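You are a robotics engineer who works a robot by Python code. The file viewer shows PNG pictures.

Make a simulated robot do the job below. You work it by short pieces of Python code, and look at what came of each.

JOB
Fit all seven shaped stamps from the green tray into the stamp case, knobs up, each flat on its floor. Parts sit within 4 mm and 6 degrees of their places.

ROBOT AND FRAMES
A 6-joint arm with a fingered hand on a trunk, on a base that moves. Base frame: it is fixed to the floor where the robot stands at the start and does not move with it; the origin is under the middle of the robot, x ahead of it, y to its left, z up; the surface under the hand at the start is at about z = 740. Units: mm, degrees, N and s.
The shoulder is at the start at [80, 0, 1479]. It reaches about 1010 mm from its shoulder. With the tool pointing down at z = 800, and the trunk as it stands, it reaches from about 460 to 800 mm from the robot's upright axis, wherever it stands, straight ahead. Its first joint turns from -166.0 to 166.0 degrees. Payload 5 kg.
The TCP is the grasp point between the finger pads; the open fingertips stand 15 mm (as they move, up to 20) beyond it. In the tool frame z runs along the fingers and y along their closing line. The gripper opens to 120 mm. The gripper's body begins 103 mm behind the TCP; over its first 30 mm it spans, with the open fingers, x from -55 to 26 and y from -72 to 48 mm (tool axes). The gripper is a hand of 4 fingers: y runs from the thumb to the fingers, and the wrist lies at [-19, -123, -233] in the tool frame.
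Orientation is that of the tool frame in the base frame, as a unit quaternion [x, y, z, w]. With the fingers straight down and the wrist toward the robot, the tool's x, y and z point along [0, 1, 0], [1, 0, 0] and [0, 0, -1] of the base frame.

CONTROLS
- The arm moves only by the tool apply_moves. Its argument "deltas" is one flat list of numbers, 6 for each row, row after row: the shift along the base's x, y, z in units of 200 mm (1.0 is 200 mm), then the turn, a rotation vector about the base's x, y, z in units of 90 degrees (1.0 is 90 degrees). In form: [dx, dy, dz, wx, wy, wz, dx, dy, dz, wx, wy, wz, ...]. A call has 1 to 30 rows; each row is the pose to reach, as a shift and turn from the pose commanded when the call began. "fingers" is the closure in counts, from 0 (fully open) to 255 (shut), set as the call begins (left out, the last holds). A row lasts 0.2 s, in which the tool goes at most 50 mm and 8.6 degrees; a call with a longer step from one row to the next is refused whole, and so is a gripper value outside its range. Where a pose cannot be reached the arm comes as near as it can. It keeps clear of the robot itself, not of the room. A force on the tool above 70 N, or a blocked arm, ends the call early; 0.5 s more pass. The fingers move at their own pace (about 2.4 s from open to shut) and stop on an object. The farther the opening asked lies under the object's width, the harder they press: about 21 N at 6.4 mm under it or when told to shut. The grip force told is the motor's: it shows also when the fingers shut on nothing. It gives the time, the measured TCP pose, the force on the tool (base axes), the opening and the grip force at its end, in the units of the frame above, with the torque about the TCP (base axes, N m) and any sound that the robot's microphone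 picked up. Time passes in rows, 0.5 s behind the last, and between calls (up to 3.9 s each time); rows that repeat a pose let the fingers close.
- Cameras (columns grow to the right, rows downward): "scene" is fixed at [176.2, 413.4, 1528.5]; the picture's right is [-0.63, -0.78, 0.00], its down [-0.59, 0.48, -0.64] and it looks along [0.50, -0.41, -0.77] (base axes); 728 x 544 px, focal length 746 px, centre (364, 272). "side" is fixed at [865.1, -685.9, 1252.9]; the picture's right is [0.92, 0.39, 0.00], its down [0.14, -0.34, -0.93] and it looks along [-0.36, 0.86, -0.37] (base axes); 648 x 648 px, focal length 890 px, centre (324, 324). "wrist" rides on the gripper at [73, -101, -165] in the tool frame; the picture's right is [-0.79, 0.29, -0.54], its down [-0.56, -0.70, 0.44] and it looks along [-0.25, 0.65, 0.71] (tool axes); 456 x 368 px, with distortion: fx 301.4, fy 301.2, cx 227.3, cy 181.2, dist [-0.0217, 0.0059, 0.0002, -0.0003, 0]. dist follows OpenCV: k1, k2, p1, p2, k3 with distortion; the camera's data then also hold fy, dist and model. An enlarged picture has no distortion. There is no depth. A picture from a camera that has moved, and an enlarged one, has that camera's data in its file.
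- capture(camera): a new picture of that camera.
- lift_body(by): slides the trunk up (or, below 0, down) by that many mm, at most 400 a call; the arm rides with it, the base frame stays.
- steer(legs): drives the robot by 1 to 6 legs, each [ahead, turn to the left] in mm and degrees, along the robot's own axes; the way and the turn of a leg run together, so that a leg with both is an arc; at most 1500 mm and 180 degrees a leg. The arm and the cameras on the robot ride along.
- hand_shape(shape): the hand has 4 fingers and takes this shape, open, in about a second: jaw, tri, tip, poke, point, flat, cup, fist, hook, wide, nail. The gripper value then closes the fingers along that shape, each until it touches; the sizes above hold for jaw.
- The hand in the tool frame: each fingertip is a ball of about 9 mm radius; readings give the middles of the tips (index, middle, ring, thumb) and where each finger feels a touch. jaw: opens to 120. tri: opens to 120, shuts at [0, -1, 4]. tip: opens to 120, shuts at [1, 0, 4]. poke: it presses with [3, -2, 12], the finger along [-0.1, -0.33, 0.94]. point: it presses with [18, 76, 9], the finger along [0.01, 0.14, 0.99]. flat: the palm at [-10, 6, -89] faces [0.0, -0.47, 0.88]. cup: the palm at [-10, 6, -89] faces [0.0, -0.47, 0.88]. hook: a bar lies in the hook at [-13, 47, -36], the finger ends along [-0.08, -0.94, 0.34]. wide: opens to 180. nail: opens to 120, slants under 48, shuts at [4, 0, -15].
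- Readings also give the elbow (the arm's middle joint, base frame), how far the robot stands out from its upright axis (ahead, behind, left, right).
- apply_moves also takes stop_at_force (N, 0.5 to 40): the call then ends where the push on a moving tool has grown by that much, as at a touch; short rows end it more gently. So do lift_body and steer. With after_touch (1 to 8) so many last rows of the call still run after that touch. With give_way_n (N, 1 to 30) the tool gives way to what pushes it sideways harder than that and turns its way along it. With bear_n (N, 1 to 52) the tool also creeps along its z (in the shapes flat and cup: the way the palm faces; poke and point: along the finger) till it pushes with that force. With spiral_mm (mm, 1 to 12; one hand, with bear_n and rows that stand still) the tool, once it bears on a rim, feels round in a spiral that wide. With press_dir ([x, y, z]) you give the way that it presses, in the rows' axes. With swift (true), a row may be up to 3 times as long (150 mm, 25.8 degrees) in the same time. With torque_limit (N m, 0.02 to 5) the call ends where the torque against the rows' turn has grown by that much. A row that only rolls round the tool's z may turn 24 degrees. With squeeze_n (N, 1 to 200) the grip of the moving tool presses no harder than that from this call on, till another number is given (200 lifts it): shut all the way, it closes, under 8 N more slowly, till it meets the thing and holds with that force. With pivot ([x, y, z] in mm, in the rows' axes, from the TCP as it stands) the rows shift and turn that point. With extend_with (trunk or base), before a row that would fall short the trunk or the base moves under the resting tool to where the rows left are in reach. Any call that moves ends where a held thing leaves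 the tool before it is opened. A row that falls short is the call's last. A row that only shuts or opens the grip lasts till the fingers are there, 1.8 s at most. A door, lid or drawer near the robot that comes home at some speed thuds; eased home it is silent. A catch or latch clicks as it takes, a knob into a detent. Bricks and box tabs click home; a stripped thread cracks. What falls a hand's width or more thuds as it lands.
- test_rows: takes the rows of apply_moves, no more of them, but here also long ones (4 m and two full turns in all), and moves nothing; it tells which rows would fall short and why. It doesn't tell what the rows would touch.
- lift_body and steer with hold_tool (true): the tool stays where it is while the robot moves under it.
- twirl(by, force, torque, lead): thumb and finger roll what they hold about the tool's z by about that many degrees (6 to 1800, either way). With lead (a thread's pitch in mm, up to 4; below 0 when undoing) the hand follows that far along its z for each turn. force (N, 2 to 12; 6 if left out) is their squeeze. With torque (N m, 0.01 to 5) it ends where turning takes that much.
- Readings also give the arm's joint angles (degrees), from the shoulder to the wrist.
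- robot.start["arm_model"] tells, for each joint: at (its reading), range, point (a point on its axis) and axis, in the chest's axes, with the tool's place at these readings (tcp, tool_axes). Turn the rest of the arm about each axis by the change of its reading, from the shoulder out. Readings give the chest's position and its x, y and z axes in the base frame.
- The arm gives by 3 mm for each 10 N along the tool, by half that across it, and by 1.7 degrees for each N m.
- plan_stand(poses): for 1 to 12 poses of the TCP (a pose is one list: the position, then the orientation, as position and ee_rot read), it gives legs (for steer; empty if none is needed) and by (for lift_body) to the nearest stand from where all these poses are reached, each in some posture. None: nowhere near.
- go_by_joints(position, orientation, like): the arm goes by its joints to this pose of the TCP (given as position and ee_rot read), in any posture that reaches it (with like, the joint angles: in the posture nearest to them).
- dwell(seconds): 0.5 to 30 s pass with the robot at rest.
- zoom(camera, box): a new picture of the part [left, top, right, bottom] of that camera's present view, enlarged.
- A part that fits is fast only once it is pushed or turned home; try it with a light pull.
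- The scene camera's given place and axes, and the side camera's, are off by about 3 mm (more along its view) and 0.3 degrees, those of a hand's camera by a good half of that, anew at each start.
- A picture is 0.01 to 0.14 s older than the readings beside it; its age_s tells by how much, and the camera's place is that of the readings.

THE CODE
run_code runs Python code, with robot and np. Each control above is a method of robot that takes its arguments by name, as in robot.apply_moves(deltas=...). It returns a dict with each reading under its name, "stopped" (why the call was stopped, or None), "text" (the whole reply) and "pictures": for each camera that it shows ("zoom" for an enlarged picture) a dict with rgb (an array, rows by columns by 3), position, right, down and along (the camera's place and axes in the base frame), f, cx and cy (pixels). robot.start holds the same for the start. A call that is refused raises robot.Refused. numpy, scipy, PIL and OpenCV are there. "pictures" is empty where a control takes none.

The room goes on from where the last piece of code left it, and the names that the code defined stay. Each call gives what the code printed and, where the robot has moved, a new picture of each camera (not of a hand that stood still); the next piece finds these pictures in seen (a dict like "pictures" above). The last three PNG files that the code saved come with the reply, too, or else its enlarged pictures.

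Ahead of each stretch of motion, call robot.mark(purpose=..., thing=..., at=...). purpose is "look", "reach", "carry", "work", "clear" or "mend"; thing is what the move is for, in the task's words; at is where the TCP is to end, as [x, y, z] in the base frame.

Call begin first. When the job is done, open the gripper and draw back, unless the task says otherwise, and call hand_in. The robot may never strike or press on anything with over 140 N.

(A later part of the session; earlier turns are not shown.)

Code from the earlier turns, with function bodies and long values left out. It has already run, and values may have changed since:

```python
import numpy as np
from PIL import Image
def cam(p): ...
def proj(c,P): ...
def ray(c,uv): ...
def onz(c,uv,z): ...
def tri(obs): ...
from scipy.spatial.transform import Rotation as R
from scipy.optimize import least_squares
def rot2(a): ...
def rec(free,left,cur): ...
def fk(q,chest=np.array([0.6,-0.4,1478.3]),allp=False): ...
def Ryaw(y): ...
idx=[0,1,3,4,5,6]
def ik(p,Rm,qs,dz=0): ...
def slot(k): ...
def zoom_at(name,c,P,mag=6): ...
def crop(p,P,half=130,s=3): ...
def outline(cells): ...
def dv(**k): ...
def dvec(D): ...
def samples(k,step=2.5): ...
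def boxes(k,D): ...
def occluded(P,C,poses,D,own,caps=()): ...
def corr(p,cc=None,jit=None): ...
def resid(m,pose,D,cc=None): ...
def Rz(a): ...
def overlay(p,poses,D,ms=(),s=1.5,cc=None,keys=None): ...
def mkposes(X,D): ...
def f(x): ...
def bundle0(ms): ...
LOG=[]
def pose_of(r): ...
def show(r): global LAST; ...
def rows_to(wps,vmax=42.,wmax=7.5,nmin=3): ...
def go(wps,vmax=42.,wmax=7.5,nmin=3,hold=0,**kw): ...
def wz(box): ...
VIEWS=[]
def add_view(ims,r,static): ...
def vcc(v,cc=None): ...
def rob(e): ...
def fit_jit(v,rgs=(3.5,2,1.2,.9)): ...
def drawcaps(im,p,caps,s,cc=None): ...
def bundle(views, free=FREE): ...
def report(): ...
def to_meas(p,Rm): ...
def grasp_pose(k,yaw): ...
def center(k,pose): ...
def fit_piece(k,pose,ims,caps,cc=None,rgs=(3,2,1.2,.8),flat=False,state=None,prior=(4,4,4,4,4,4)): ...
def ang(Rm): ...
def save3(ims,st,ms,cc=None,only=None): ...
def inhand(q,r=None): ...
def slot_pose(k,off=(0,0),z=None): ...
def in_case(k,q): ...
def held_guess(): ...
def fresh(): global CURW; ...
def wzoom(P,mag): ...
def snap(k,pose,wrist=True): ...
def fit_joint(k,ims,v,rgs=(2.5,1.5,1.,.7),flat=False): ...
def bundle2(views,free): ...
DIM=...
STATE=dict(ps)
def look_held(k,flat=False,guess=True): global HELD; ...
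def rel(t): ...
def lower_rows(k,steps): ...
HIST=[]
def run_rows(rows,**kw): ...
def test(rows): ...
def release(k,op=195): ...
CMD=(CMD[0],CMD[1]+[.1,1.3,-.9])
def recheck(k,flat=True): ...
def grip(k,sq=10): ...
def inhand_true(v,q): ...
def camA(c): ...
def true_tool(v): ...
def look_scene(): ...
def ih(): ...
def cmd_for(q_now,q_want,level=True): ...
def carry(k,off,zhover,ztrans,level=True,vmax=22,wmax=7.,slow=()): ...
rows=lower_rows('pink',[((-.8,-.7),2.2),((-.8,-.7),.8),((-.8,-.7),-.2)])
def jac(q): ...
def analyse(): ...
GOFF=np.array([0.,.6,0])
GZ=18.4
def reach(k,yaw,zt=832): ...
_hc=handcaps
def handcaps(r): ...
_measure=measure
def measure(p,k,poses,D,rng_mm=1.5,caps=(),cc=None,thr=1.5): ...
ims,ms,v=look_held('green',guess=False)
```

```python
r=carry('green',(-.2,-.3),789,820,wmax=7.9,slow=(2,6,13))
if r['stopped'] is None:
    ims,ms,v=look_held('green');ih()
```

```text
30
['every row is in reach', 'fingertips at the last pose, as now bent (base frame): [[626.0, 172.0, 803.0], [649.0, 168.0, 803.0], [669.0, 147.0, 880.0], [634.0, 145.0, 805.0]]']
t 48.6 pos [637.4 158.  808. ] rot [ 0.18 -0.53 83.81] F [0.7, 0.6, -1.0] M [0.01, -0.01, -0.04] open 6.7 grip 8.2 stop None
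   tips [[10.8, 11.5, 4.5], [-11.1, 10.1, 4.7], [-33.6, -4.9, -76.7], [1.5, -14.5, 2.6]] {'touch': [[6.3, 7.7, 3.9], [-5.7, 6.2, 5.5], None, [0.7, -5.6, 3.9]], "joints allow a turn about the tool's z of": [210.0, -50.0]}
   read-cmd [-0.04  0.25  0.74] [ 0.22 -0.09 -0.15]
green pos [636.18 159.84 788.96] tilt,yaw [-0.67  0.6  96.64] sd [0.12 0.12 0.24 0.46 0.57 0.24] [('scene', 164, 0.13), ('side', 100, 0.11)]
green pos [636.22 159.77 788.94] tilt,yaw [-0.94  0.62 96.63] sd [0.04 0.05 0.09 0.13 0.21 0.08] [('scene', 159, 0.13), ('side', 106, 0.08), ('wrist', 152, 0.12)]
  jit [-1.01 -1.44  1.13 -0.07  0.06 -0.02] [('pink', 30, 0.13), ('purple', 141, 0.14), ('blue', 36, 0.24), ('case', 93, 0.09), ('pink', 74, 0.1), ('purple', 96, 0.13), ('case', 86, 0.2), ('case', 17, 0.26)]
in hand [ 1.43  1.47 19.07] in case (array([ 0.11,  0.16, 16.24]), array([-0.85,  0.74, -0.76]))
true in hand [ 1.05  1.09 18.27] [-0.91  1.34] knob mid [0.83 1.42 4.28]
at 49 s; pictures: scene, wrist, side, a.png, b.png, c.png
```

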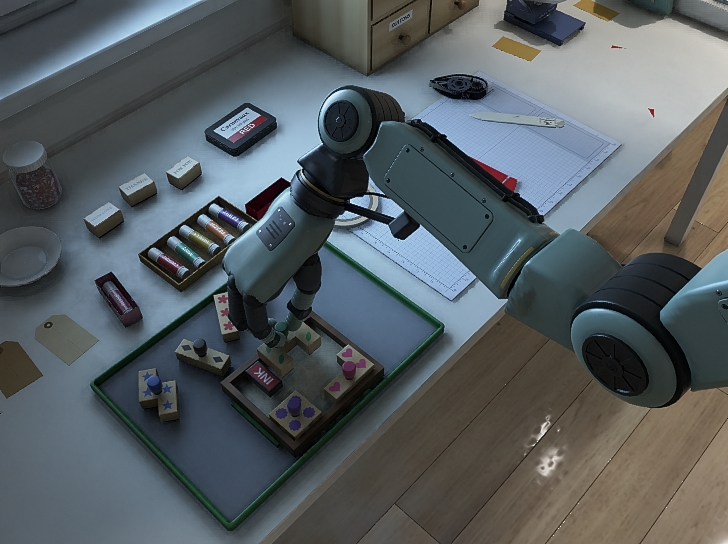

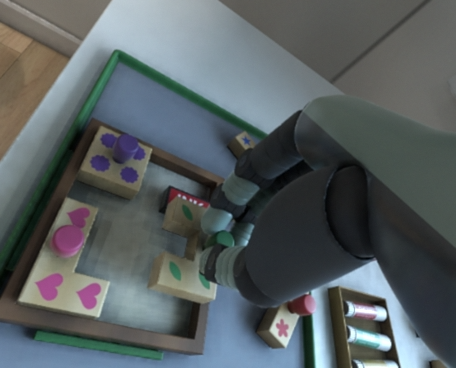

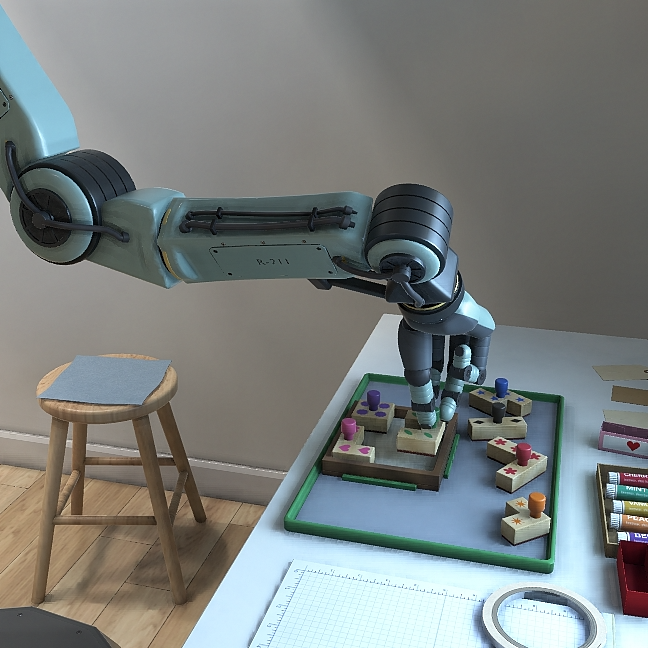

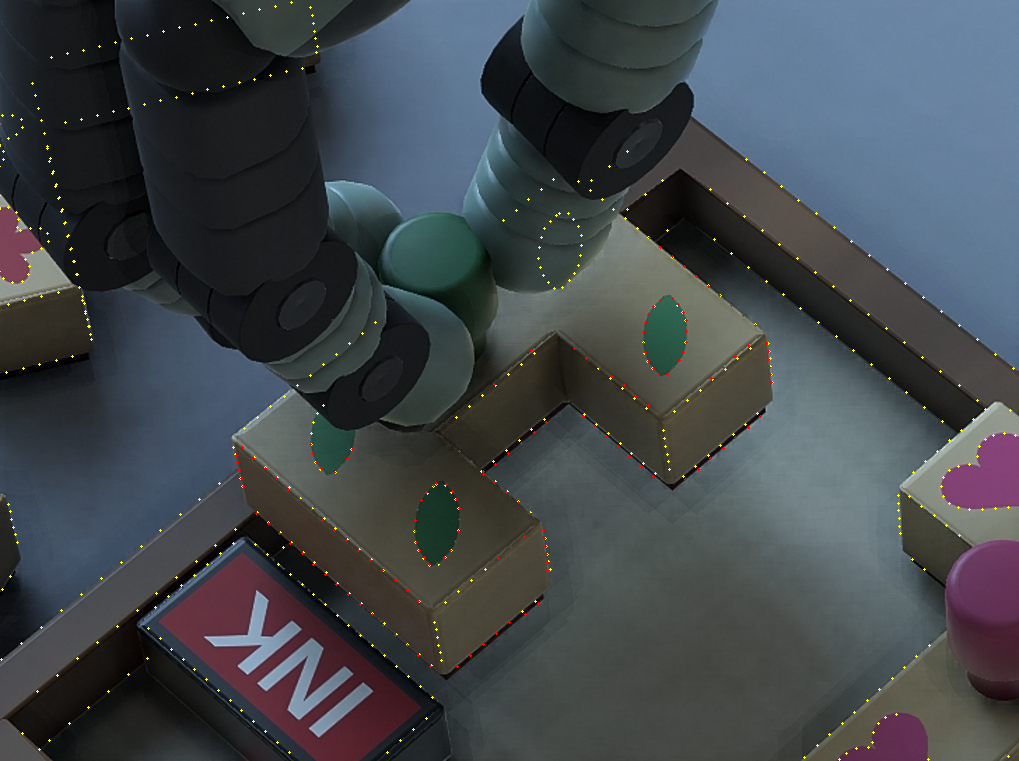

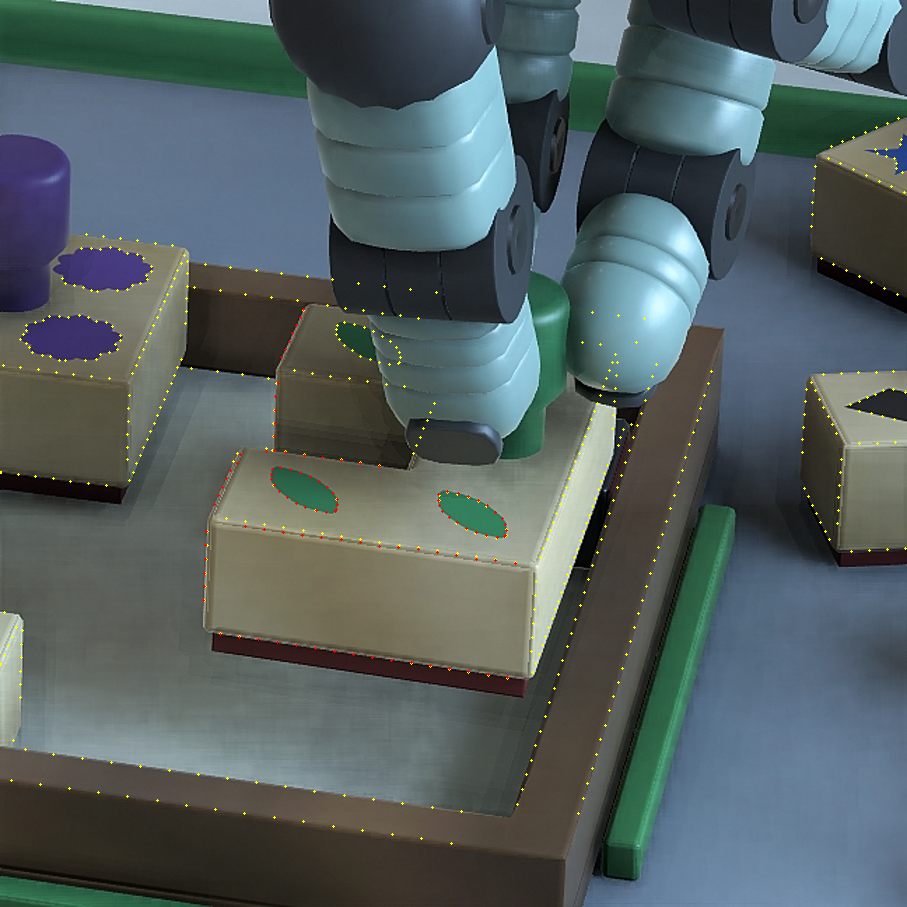

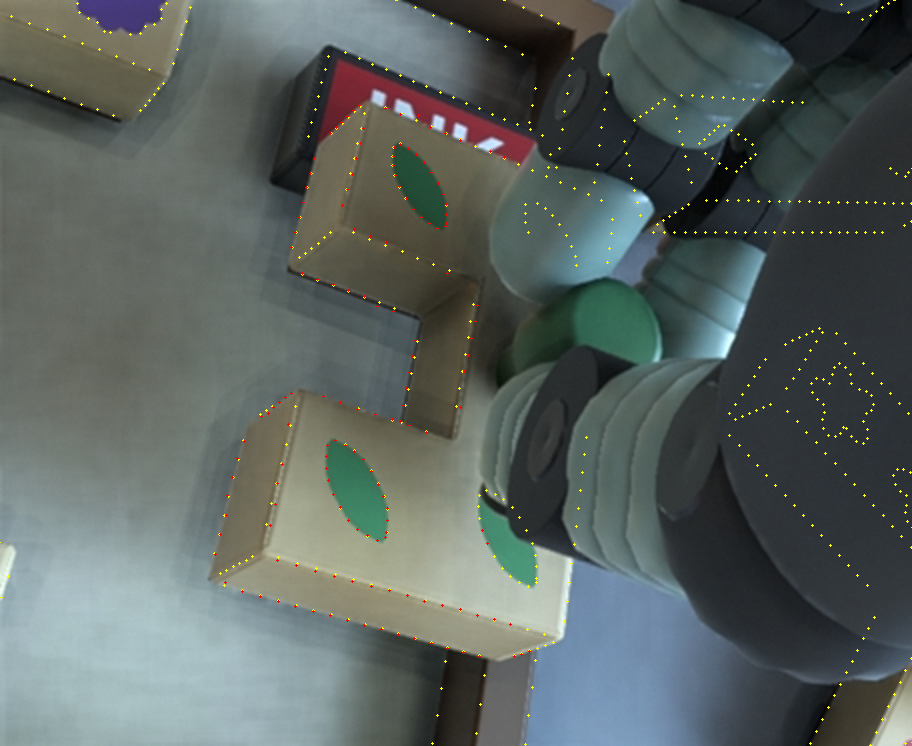

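```python
CH=np.array([0,0,1379.6])
def ikf(p,Rm,q):
    q=q.copy()
    for _ in range(6):
        a,b=fk(q,CH);e=np.r_[p-a,R.from_matrix(Rm@b.T).as_rotvec(degrees=True)]
        if np.abs(e).max()<2e-3:break
        q[idx]+=np.linalg.solve(jac(q),e)
    return q
QC={}
def qtraj(n):
    if n in QC:return QC[n]
    C,(Rr,pr),rows=HIST[n]
    R0=R.from_rotvec(rows[-1][3:],degrees=True).as_matrix().T@C[0];p0=C[1]-rows[-1][:3]
    q=np.array([l for l in LOG if np.allclose(l['position'],pr)][0]['joint angles']);L=[]
    for w in rows[::-1]:
        q=ikf(p0+w[:3],R.from_rotvec(w[3:],degrees=True).as_matrix()@R0,q);L.append(q[idx])
    QC[n]=np.array(L[::-1]);return QC[n]
N0=[n for n,h in enumerate(HIST) if np.allclose(h[1][1],[655.6,49.4,823.7])][0]+1
def simulate(b):
    qt=None;out={}
    for n in range(N0,len(HIST)):
        for q in qtraj(n):
            qt=q.copy() if qt is None else np.clip(qt,q-b,q+b)
        out[n]=qt-q
    return out,qt
def fit_play():
    data=[]
    for n in range(N0,len(HIST)):
        C,(Rr,pr),rows=HIST[n]
        vs=[v_ for v_ in VIEWS if np.allclose(v_['r']['position'],pr)]
        if not vs or not np.abs(rows).max()>0:continue
        Rt,pt=true_tool(vs[-1]);q=np.zeros(7);q[idx]=qtraj(n)[-1]
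        data.append((n,jac(q),np.r_[pt-C[1],R.from_matrix(Rt@C[0].T).as_rotvec(degrees=True)],vs[-1]['r']['clock']))
    W_=np.array([.25,.25,.25,.06,.06,.06])
    def f(x):
        o,_=simulate(np.abs(x[:6]))
        return np.concatenate([(J@(o[n]+x[9:15])+np.r_[x[6:9],0,0,0]-e)/W_ for n,J,e,t in data]+[(x[:6]-.12)/.15,x[6:9]/1.,x[9:15]/.1])
    r=least_squares(f,np.r_[[.1]*6,np.zeros(9)],loss='soft_l1')
    print('play',r.x[:6].round(3),'c',r.x[6:].round(2))
    for i,(n,J,e,t) in enumerate(data):print(t,e.round(2),'res',(r.fun[6*i:6*i+6]*W_).round(2))
    return np.abs(r.x[:6])
PLAY=fit_play()
```

```text
play [0.    0.    0.14  0.044 0.117 0.082] c [-0.    0.02 -0.01 -0.03 -0.05 -0.05 -0.03  0.01  0.08]
24.9 [-0.    0.95  0.22 -0.16  0.32 -0.02] res [-0.72 -0.74 -0.29  0.12 -0.18 -0.02]
27.8 [-0.33 -0.05 -1.47 -0.12  0.3  -0.06] res [-0.44  0.34 -0.22  0.1  -0.17  0.02]
32.0 [-0.4  -0.35 -0.02  0.05 -0.04  0.04] res [-0.3   0.48  0.11 -0.05  0.1  -0.01]
33.7 [-1.31 -0.28 -0.01 -0.22  0.14 -0.1 ] res [ 0.66  0.28  0.11  0.18 -0.08  0.12]
34.7 [-1.28  0.34  0.48 -0.24  0.11 -0.1 ] res [ 0.67 -0.44 -0.37  0.19 -0.06  0.09]
40.3 [-0.78 -0.   -0.32 -0.1  -0.01 -0.04] res [ 0.34 -0.36  0.56  0.03 -0.   -0.  ]
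48.6 [-0.43  0.72 -0.06  0.06 -0.26 -0.14] res [-0.37 -0.34  0.17 -0.05  0.4   0.11]
at 49 s; pictures: none, as the robot has not moved
```

```python
rows=lower_rows('green',[((-.1,0),15),((-.1,0),13),((-.1,0),11),((-.1,0),9),((.2,0),6),((.5,0),3.5)])
print(rows.round(2))
r=run_rows(rows,stop_at_force=3)
ims,ms,v=look_held('green');ih()
```

```text
[[ -0.36  -0.47  -1.26   0.95  -0.62   0.76]
 [ -0.36  -0.47  -3.26   0.95  -0.62   0.76]
 [ -0.36  -0.47  -5.26   0.95  -0.62   0.76]
 [ -0.36  -0.47  -7.26   0.95  -0.62   0.76]
 [ -0.07  -0.43 -10.26   0.95  -0.62   0.76]
 [  0.23  -0.4  -12.76   0.95  -0.62   0.76]]
t 50.1 pos [637.4 159.3 795.4] rot [ 0.18 -1.6  84.95] F [-0.1, 1.2, -0.4] M [-0.02, 0.03, 0.02] open 6.7 grip 7.6 stop None
   tips [[10.8, 11.5, 4.5], [-11.1, 10.1, 4.7], [-33.6, -4.9, -76.7], [1.3, -12.8, 3.2]] {'touch': [[5.8, 7.2, 5.3], [-5.7, 6.0, 5.2], None, [0.3, -6.3, 3.7]], "joints allow a turn about the tool's z of": [210.0, -50.0]}
   read-cmd [-0.28  1.94  0.89] [-0.08 -0.2   0.23]
green pos [636.85 159.92 776.53] tilt,yaw [-0.23  0.18 97.33] sd [0.12 0.13 0.22 0.44 0.51 0.24] [('scene', 144, 0.08), ('side', 111, 0.08)]
green pos [636.8  159.96 776.52] tilt,yaw [-0.19  0.42 97.41] sd [0.04 0.05 0.07 0.13 0.17 0.09] [('scene', 142, 0.08), ('side', 111, 0.07), ('wrist', 160, 0.07)]
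  jit [ 0.57 -0.5   0.42 -0.01  0.1   0.02] [('pink', 28, 0.1), ('purple', 139, 0.12), ('blue', 30, 0.21), ('case', 92, 0.06), ('pink', 86, 0.09), ('purple', 60, 0.16), ('case', 69, 0.19), ('case', 19, 0.22)]
in hand [ 0.94  0.21 18.88] in case (array([0.7 , 0.27, 3.83]), array([-0.14,  0.45,  0.01]))
true in hand [ 1.23  1.1  18.22] [-1.21  1.41] knob mid [0.94 1.44 4.23]
at 50 s; pictures: scene, wrist, side, a.png, b.png, c.png
```

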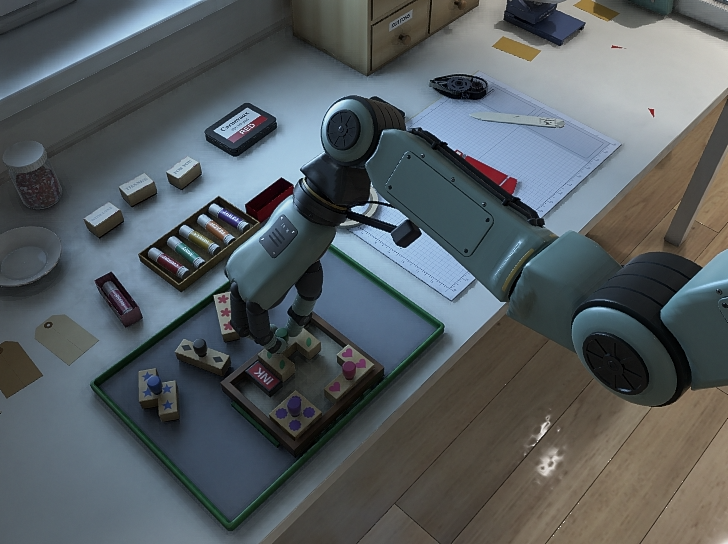

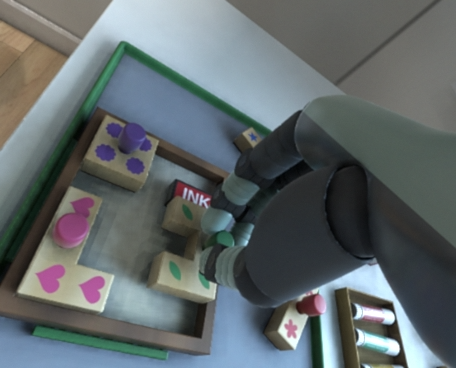

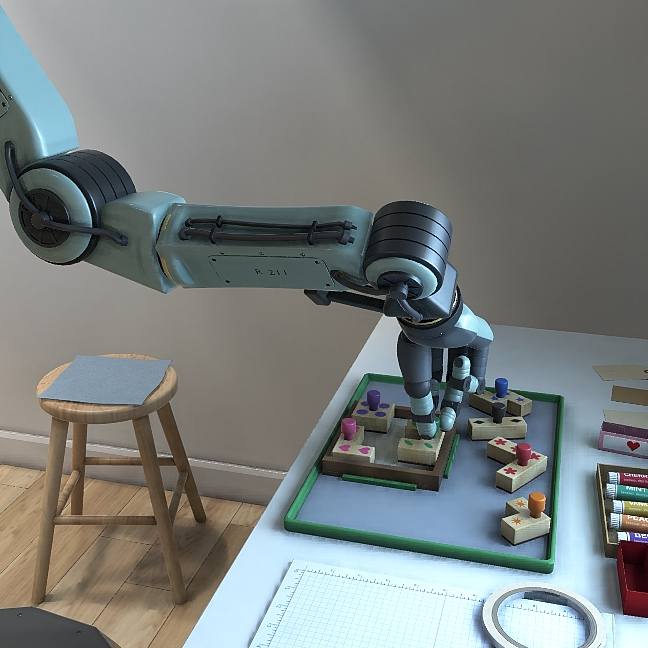

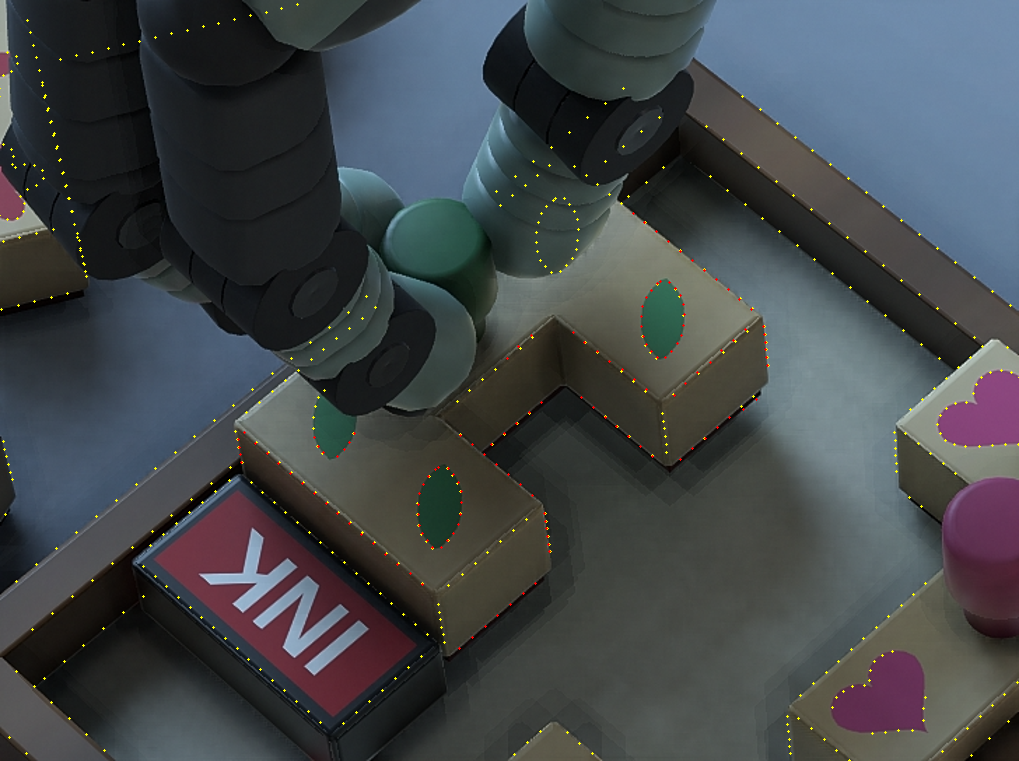

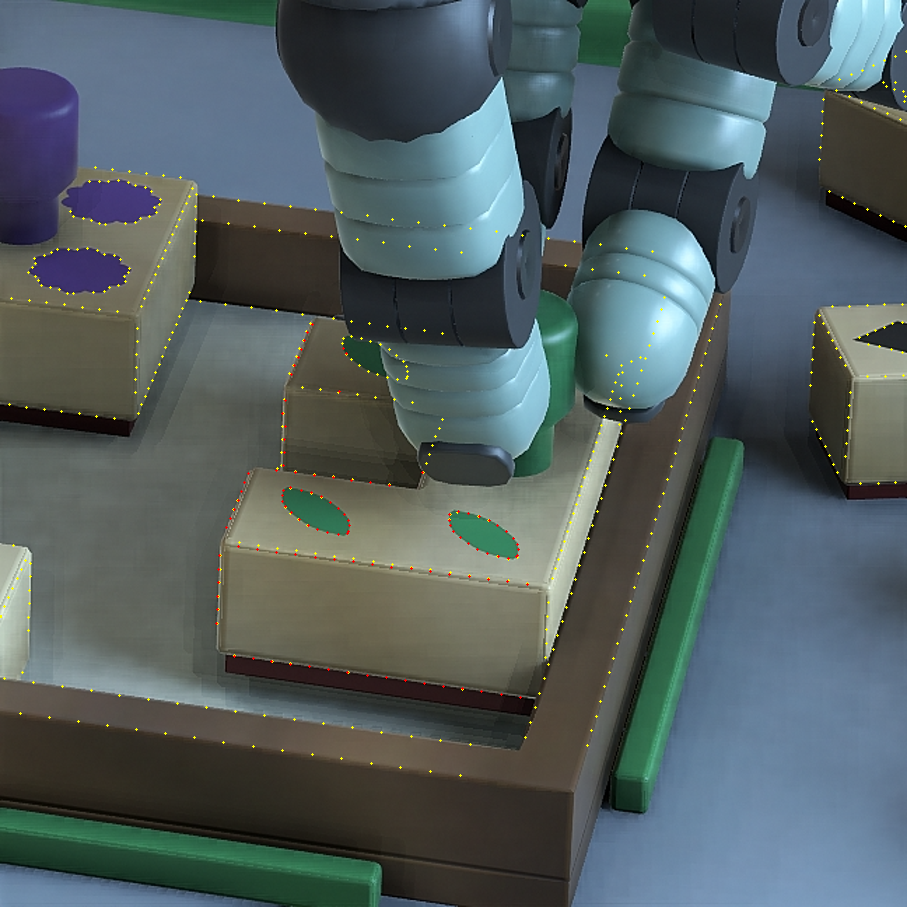

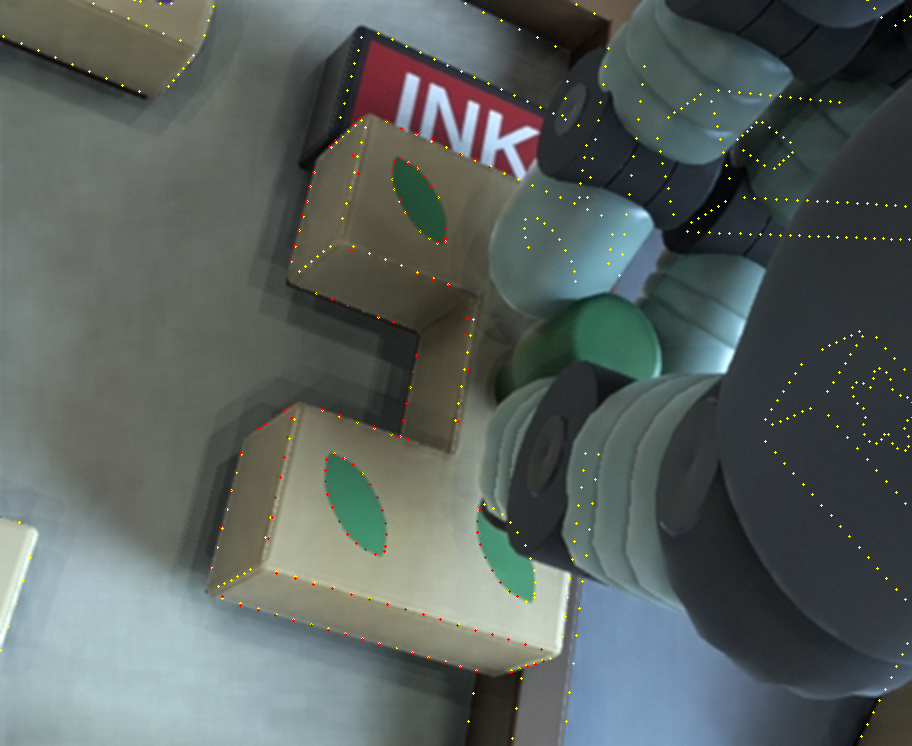

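```python
def setdown(k,off=None):
    o,_=in_case(k,STATE[k]);h=o[2]
    off=o[:2] if off is None else off
    rows=lower_rows(k,[(off,h*.55),(off,h*.2),(off,-.3)])
    d=STATE['case'][0]@np.r_[np.array(off)-o[:2],0]
    rows[:,:2]=d[:2];rows[:,3:]=0
    return run_rows(rows,stop_at_force=3)
r=setdown('green')
ims,ms,v=look_held('green');ih()
for n in 'abc':
    import os;os.remove(n+'.png')
```

```text
t 51.0 pos [636.8 158.1 791.6] rot [ 0.18 -1.6  84.95] F [0.1, -1.3, 1.1] M [0.0, 0.03, -0.02] open 5.1 grip 8.1 stop None
   tips [[10.7, 12.5, 5.1], [-11.3, 9.8, 4.8], [-33.6, -4.9, -76.7], [-0.2, -12.7, 4.3]] {'touch': [[5.9, 7.2, 5.0], [-6.1, 5.4, 5.3], None, [1.9, -5.9, 4.1]], "joints allow a turn about the tool's z of": [210.0, -50.0]}
   read-cmd [-0.88  0.74  1.22] [-0.08 -0.2   0.23]
green pos [636.22 159.84 772.73] tilt,yaw [-0.12 -0.05 97.62] sd [0.12 0.13 0.23 0.46 0.54 0.24] [('scene', 142, 0.08), ('side', 99, 0.09)]
green pos [636.17 159.89 772.76] tilt,yaw [ 0.03  0.16 97.73] sd [0.04 0.05 0.07 0.13 0.17 0.09] [('scene', 139, 0.07), ('side', 109, 0.07), ('wrist', 159, 0.07)]
  jit [-0.96  0.32 -0.39 -0.03  0.04  0.07] [('pink', 28, 0.12), ('purple', 139, 0.13), ('blue', 30, 0.11), ('case', 91, 0.08), ('pink', 90, 0.07), ('purple', 57, 0.15), ('case', 65, 0.2), ('case', 19, 0.18)]
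in hand [ 1.07  1.34 18.86] in case (array([0.07, 0.29, 0.06]), array([0.05, 0.16, 0.34]))
true in hand [ 1.18  1.11 18.3 ] [-1.03  1.22] knob mid [0.93 1.41 4.3 ]
at 51 s; pictures: scene, wrist, side, 216_zoom.png, 217_zoom.png, 218_zoom.png
```

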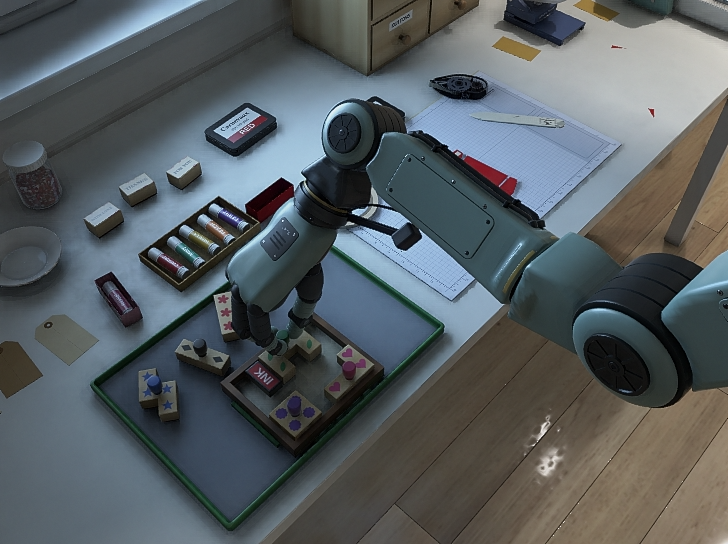

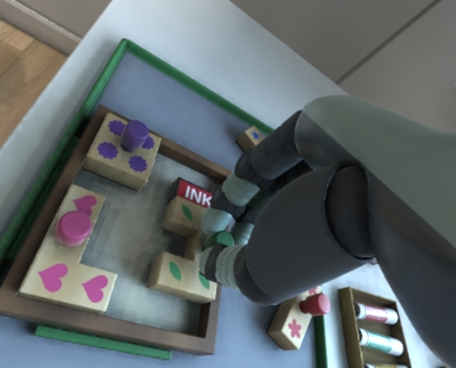

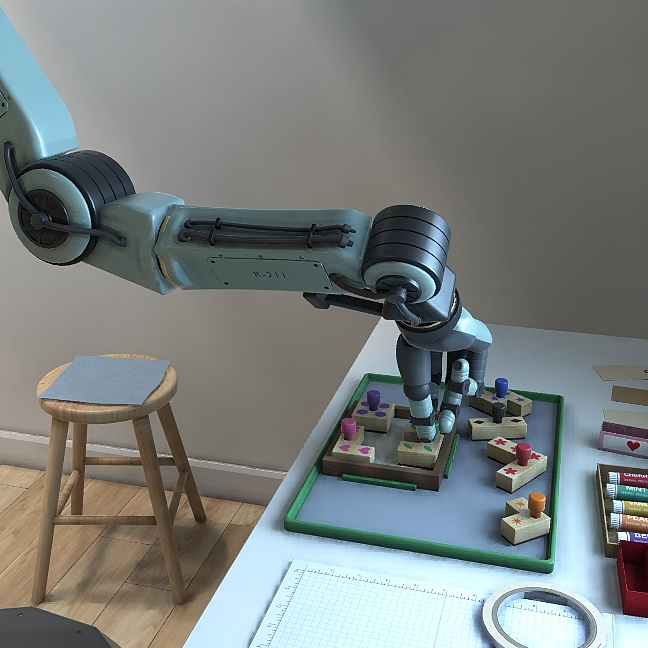

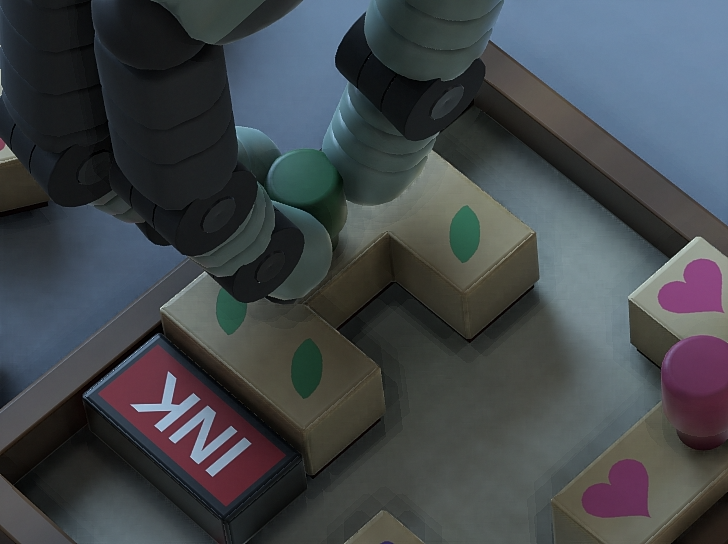

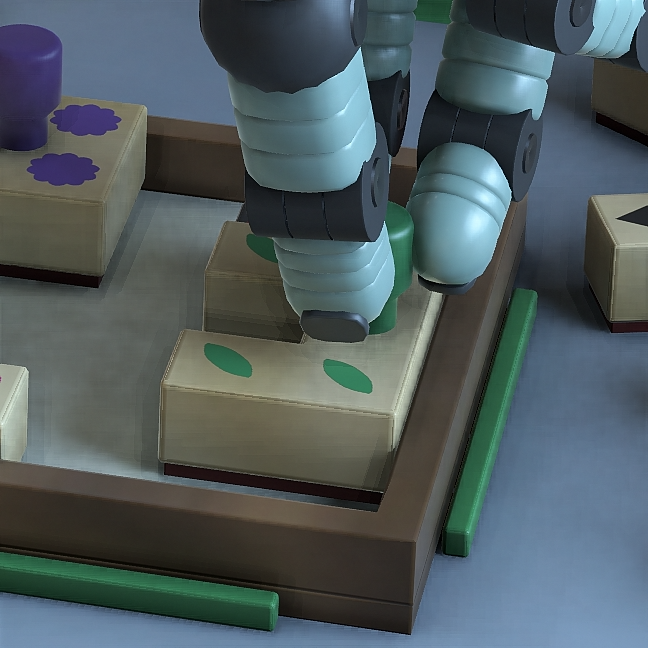

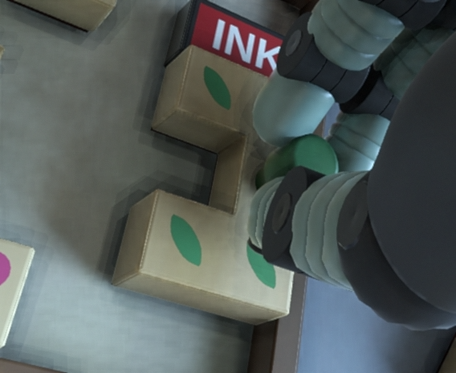

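```python
def thumb():
    Image.fromarray(robot.zoom(camera='scene',box=[190,290,420,462])['pictures']['zoom']['rgb']).save('a.png')
r=release('green',205)
r=reach('black',43)
recheck('green',False)
v=look_scene();print(inhand_true(v,STATE['black']));thumb()
```

```text
t 53.6 pos [636.9 159.  824.8] rot [ 0.09 -1.69 84.95] F [-0.2, -0.1, -1.2] M [0.0, -0.05, 0.01] open 22.9 grip 0.0 stop None
   tips [[10.8, 20.6, 5.3], [-11.4, 21.5, 5.1], [-32.1, -8.4, -66.2], [0.4, -22.0, 3.9]] {"joints allow a turn about the tool's z of": [220.0, -60.0]}
   read-cmd [-0.78  1.64  2.42] [-0.08 -0.32  0.23]
['every row is in reach', 'fingertips at the last pose, as now bent (base frame): [[699.0, 265.0, 781.0], [714.0, 248.0, 781.0], [708.0, 213.0, 852.0], [675.0, 227.0, 782.0]]']
t 56.4 pos [690.6 242.1 786. ] rot [ 0.    0.   42.71] F [0.3, 0.0, 0.2] M [0.01, 0.01, 0.05] open 24.7 grip 0.0 stop None
   tips [[11.4, 22.1, 4.7], [-11.5, 22.4, 5.3], [-32.1, -8.4, -66.2], [-0.8, -23.0, 3.6]] {"joints allow a turn about the tool's z of": [110.0, -50.0]}
   read-cmd [-1.53  0.55  0.79] [-0.    0.   -0.29]
green pos [636.   159.91 772.78] tilt,yaw [-0.    0.01 97.89] sd [0.04 0.04 0.06 0.11 0.16 0.08] [('scene', 191, 0.06), ('side', 149, 0.06)]
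   in case (array([-0.09,  0.32,  0.09]), array([-0.  ,  0.01,  0.5 ]))
[('black', 44, 0.13), ('blue', 170, 0.12), ('blue', 143, 0.15), ('blue', 155, 0.14), ('green', 7, 0.12), ('case', 49, 0.19)] [-0.16 -0.53 -0.25 -0.01 -0.19  0.12]
(array([-0.6415899 ,  1.14482037, 18.88463324]), array([ 0.00307377, -0.00313769, -0.99999035]))
at 56 s; pictures: scene, wrist, side, a.png
```

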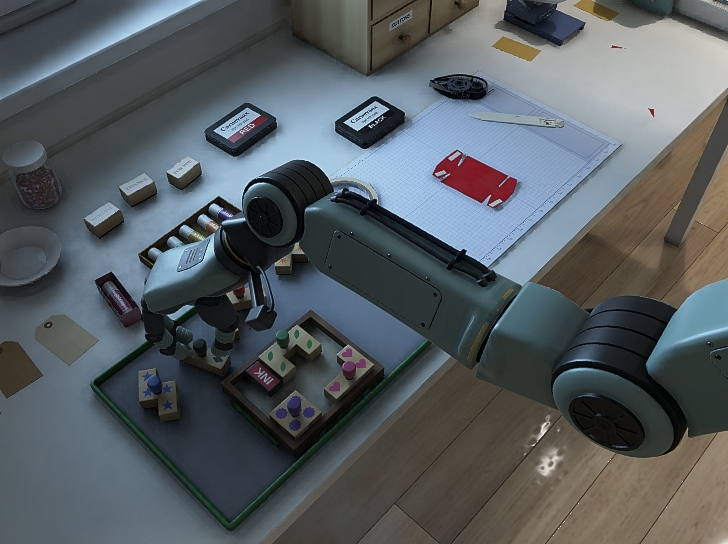

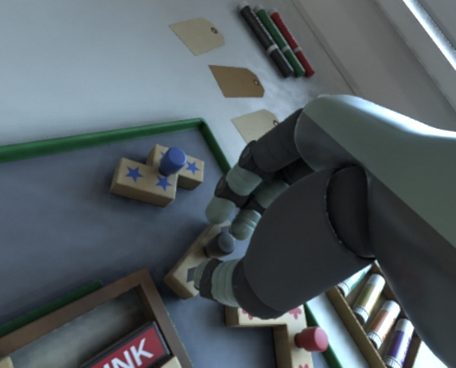

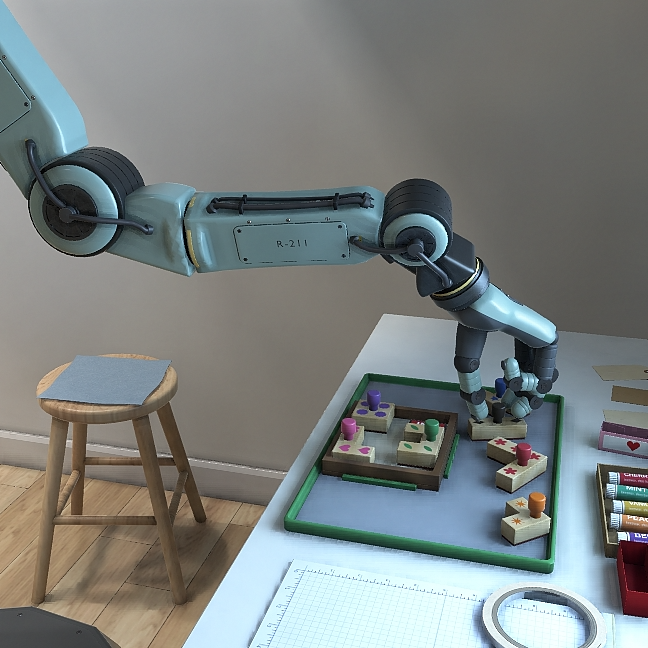

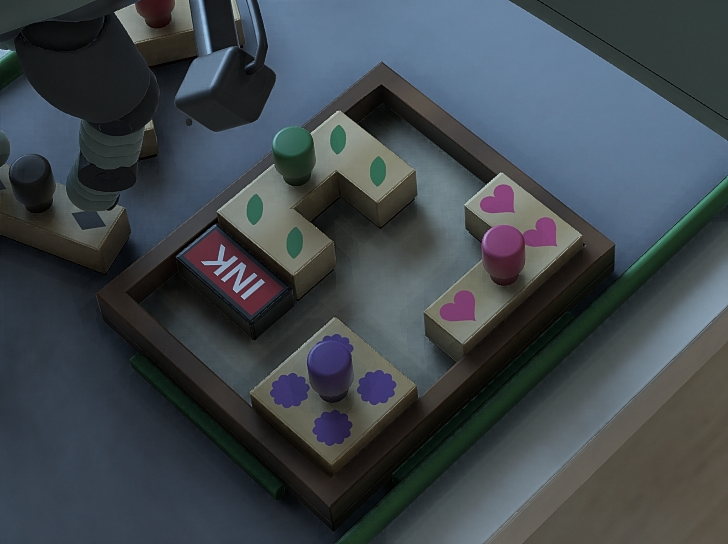

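```python
def gripped():
    t=LAST.get('touch');return t is not None and all(t[i] is not None for i in (0,1,3)) and LAST['finger_force']>4.5
r=run_rows(np.zeros((3,6)),fingers=255,squeeze_n=8)
ims,ms,v=look_held('black',guess=False);ih()
if gripped():
    r=carry('black',(-.2,0),795.5,820,slow=(2,6,13))
    if r['stopped'] is None:
        ims,ms,v=look_held('black');ih()
```

```text
t 58.1 pos [690.7 242.2 785.9] rot [ 0.    0.   42.71] F [-0.4, 0.2, 0.6] M [0.02, 0.02, 0.02] open 8.3 grip 5.8 stop None
   tips [[11.9, 11.6, 4.7], [-11.0, 12.1, 5.3], [-32.8, -8.1, -71.1], [1.2, -12.8, 3.2]] {'mean force': [-0.2, -0.1, 0.09], 'touch': [[6.1, 6.4, 5.1], [-6.3, 8.2, 5.5], None, [0.2, -4.9, 3.6]], "joints allow a turn about the tool's z of": [110.0, -50.0]}
   read-cmd [-1.43  0.65  0.69] [-0.    0.   -0.29]
black pos [692.82 243.24 767.6 ] tilt,yaw [ 0.49  1.63 26.1 ] sd [0.14 0.25 0.17 1.04 0.51 0.57] [('scene', 64, 0.05), ('side', 102, 0.06)]
black pos [692.79 243.25 767.63] tilt,yaw [ 0.54  1.64 26.13] sd [0.05 0.09 0.06 0.37 0.18 0.2 ] [('scene', 63, 0.04), ('side', 100, 0.03), ('wrist', 46, 0.1)]
  jit [-0.7  -0.53 -0.23  0.01 -0.05  0.02] [('blue', 167, 0.13), ('red', 14, 0.06), ('blue', 142, 0.14), ('green', 7, 0.22), ('case', 49, 0.23), ('red', 13, 0.06)]
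in hand [-0.64  2.25 18.27] in case (array([ 88.94, 119.67,  -5.06]), array([ 0.75,  1.55, 18.74]))
true in hand [ 0.16  1.98 17.91] [-1.5   0.73] knob mid [-0.21  2.16  3.91]
20
['every row is in reach', 'fingertips at the last pose, as now bent (base frame): [[624.0, 128.0, 810.0], [634.0, 108.0, 809.0], [622.0, 81.0, 886.0], [606.0, 108.0, 811.0]]']
t 62.4 pos [616.6 114.2 813.7] rot [-1.22 -0.9  24.34] F [0.2, 0.1, -0.3] M [0.0, 0.01, -0.02] open 6.7 grip 8.0 stop None
   tips [[12.6, 11.2, 3.8], [-11.9, 12.9, 4.5], [-33.3, -5.1, -76.7], [-0.2, -13.3, 2.7]] {'touch': [[4.9, 7.1, 5.5], [-7.0, 8.0, 5.3], None, [-0.8, -5.5, 3.7]], "joints allow a turn about the tool's z of": [130.0, -160.0]}
   read-cmd [-1.7   1.97  0.62] [0.04 0.25 0.08]
black pos [620.05 113.72 795.48] tilt,yaw [-0.56  1.54  6.42] sd [0.18 0.29 0.2  1.14 0.46 0.73] [('scene', 57, 0.09), ('side', 94, 0.15)]
black pos [620.02 113.86 795.48] tilt,yaw [-0.91  1.69  6.68] sd [0.06 0.12 0.08 0.49 0.19 0.31] [('scene', 57, 0.1), ('side', 95, 0.2), ('wrist', 36, 0.13)]
  jit [-0.82  0.7  -0.24 -0.    0.08 -0.02] [('purple', 79, 0.08), ('red', 167, 0.12), ('blue', 166, 0.18), ('green', 118, 0.1), ('case', 105, 0.13), ('pink', 133, 0.13), ('purple', 30, 0.11), ('green', 152, 0.12), ('case', 50, 0.09)]
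in hand [-1.28  2.78 18.28] in case (array([ 0.13,  0.71, 22.79]), array([-0.68,  1.79, -0.71]))
true in hand [-0.32  1.83 18.13] [-1.27  2.6 ] knob mid [-0.63  2.47  4.15]
at 62 s; pictures: scene, wrist, side, a.png, b.png, c.png
```

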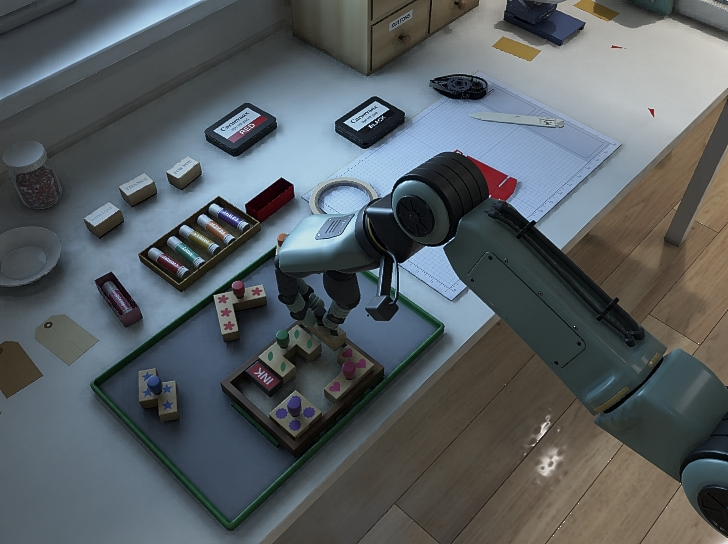

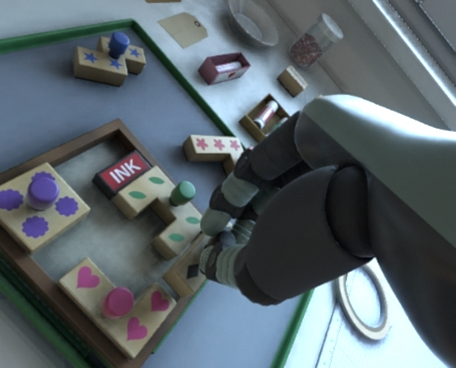

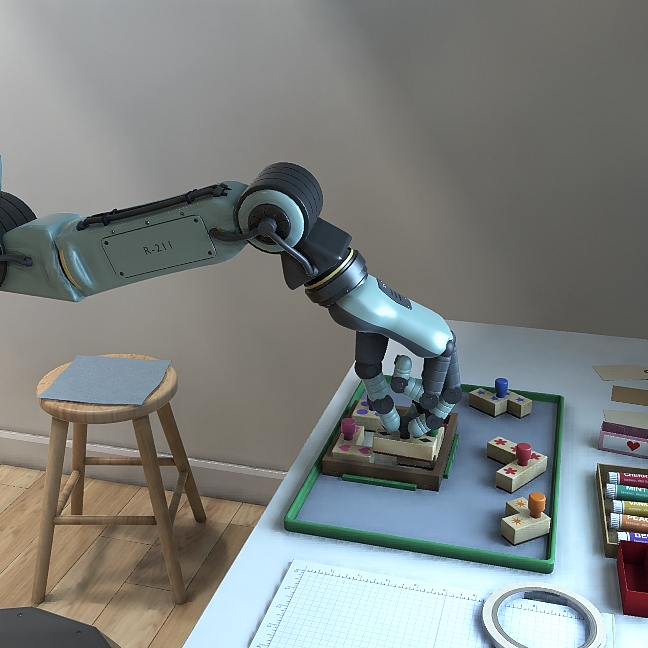

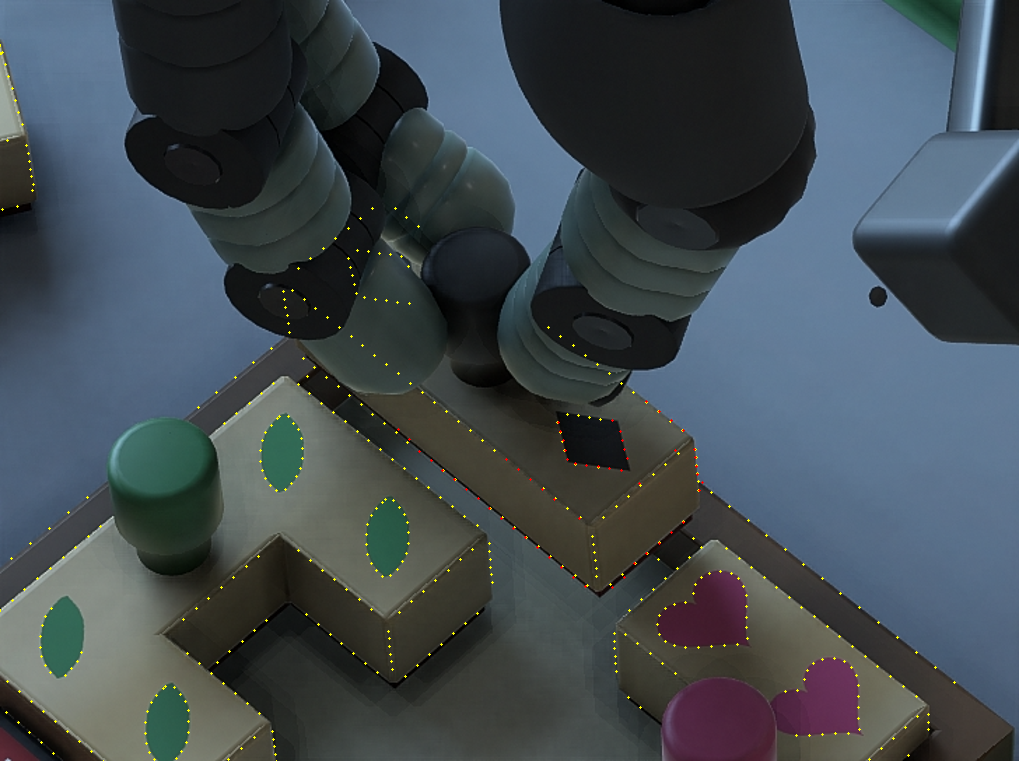

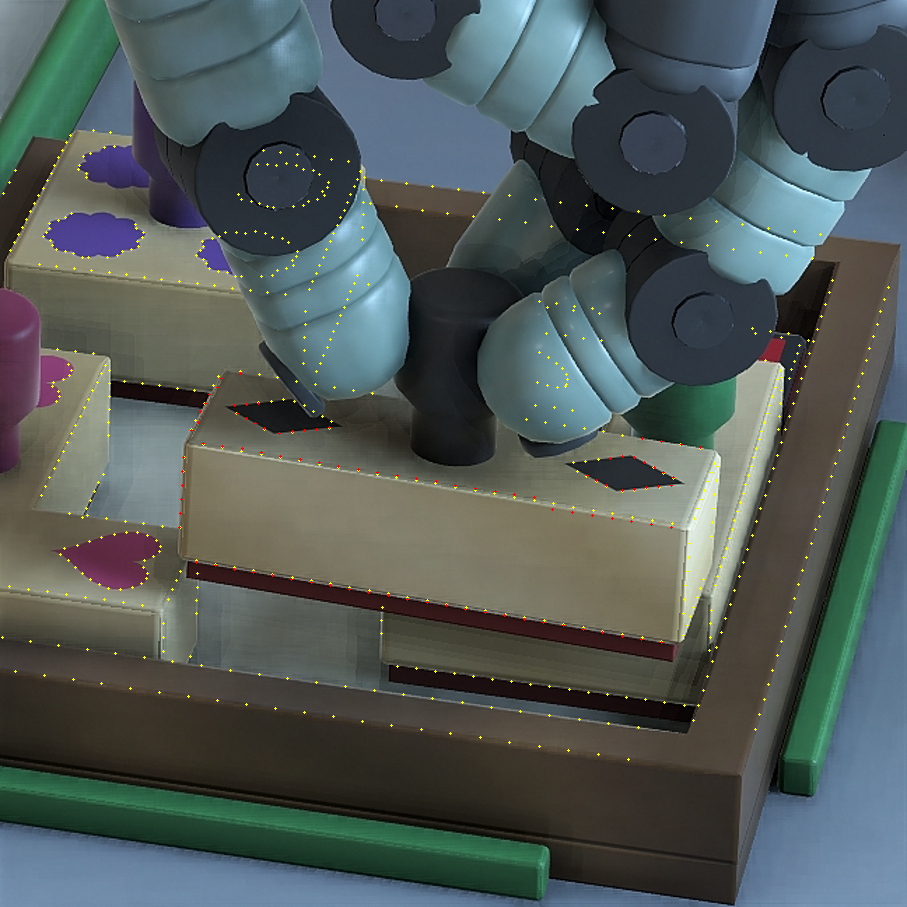

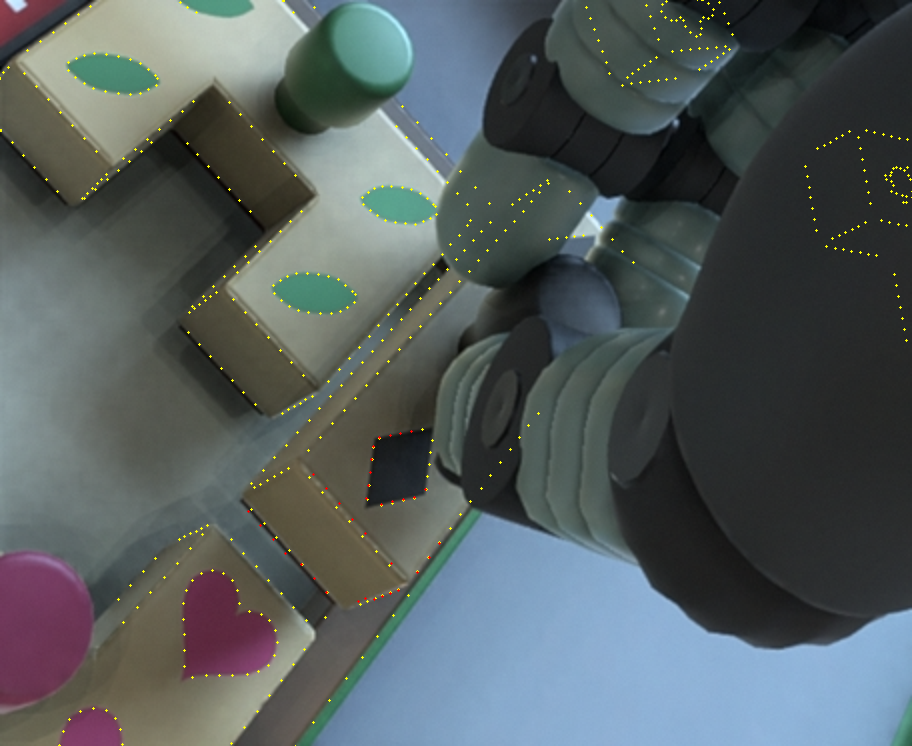

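```python
rows=lower_rows('black',[((-.25,0),22),((-.25,0),20.5),((-.25,0),18.5)])
print(rows.round(2))
r=run_rows(rows,stop_at_force=2.5)
ims,ms,v=look_held('black');ih()
```

```text
[[-0.81 -1.07 -0.87  0.92 -1.68  0.71]
 [-0.81 -1.07 -2.37  0.92 -1.68  0.71]
 [-0.81 -1.07 -4.37  0.92 -1.68  0.71]]
t 63.4 pos [616.9 111.  809.4] rot [-0.74 -3.02 24.84] F [0.0, 1.6, -0.5] M [-0.01, -0.03, -0.04] open 6.7 grip 7.5 stop None
   tips [[12.6, 11.2, 3.8], [-11.9, 12.9, 4.5], [-33.3, -5.1, -76.7], [-0.2, -13.3, 2.7]] {'touch': [[5.5, 6.7, 4.3], [-6.5, 8.3, 5.7], None, [-0.6, -4.8, 4.4]], "joints allow a turn about the tool's z of": [130.0, -160.0]}
   read-cmd [-0.59 -0.16  0.69] [ 0.03 -0.02 -0.09]
black pos [620.35 111.38 790.38] tilt,yaw [ 0.5  -0.16  6.99] sd [0.18 0.29 0.19 1.2  0.45 0.7 ] [('scene', 51, 0.08), ('side', 97, 0.16)]
black pos [620.34 111.33 790.41] tilt,yaw [ 0.92 -0.14  6.73] sd [0.07 0.11 0.08 0.47 0.19 0.26] [('scene', 50, 0.08), ('side', 97, 0.19), ('wrist', 39, 0.08)]
  jit [-0.92  0.49 -0.19 -0.08  0.06  0.07] [('purple', 87, 0.09), ('red', 176, 0.11), ('blue', 167, 0.16), ('green', 131, 0.09), ('case', 104, 0.16), ('pink', 132, 0.11), ('purple', 39, 0.14), ('green', 151, 0.12), ('case', 52, 0.11)]
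in hand [-0.7   2.34 19.14] in case (array([ 0.13, -1.84, 17.72]), array([ 0.89, -0.26, -0.66]))
true in hand [-0.5   1.88 18.18] [-2.15  2.19] knob mid [-1.03  2.42  4.2 ]
at 63 s; pictures: scene, wrist, side, a.png, b.png, c.png
```

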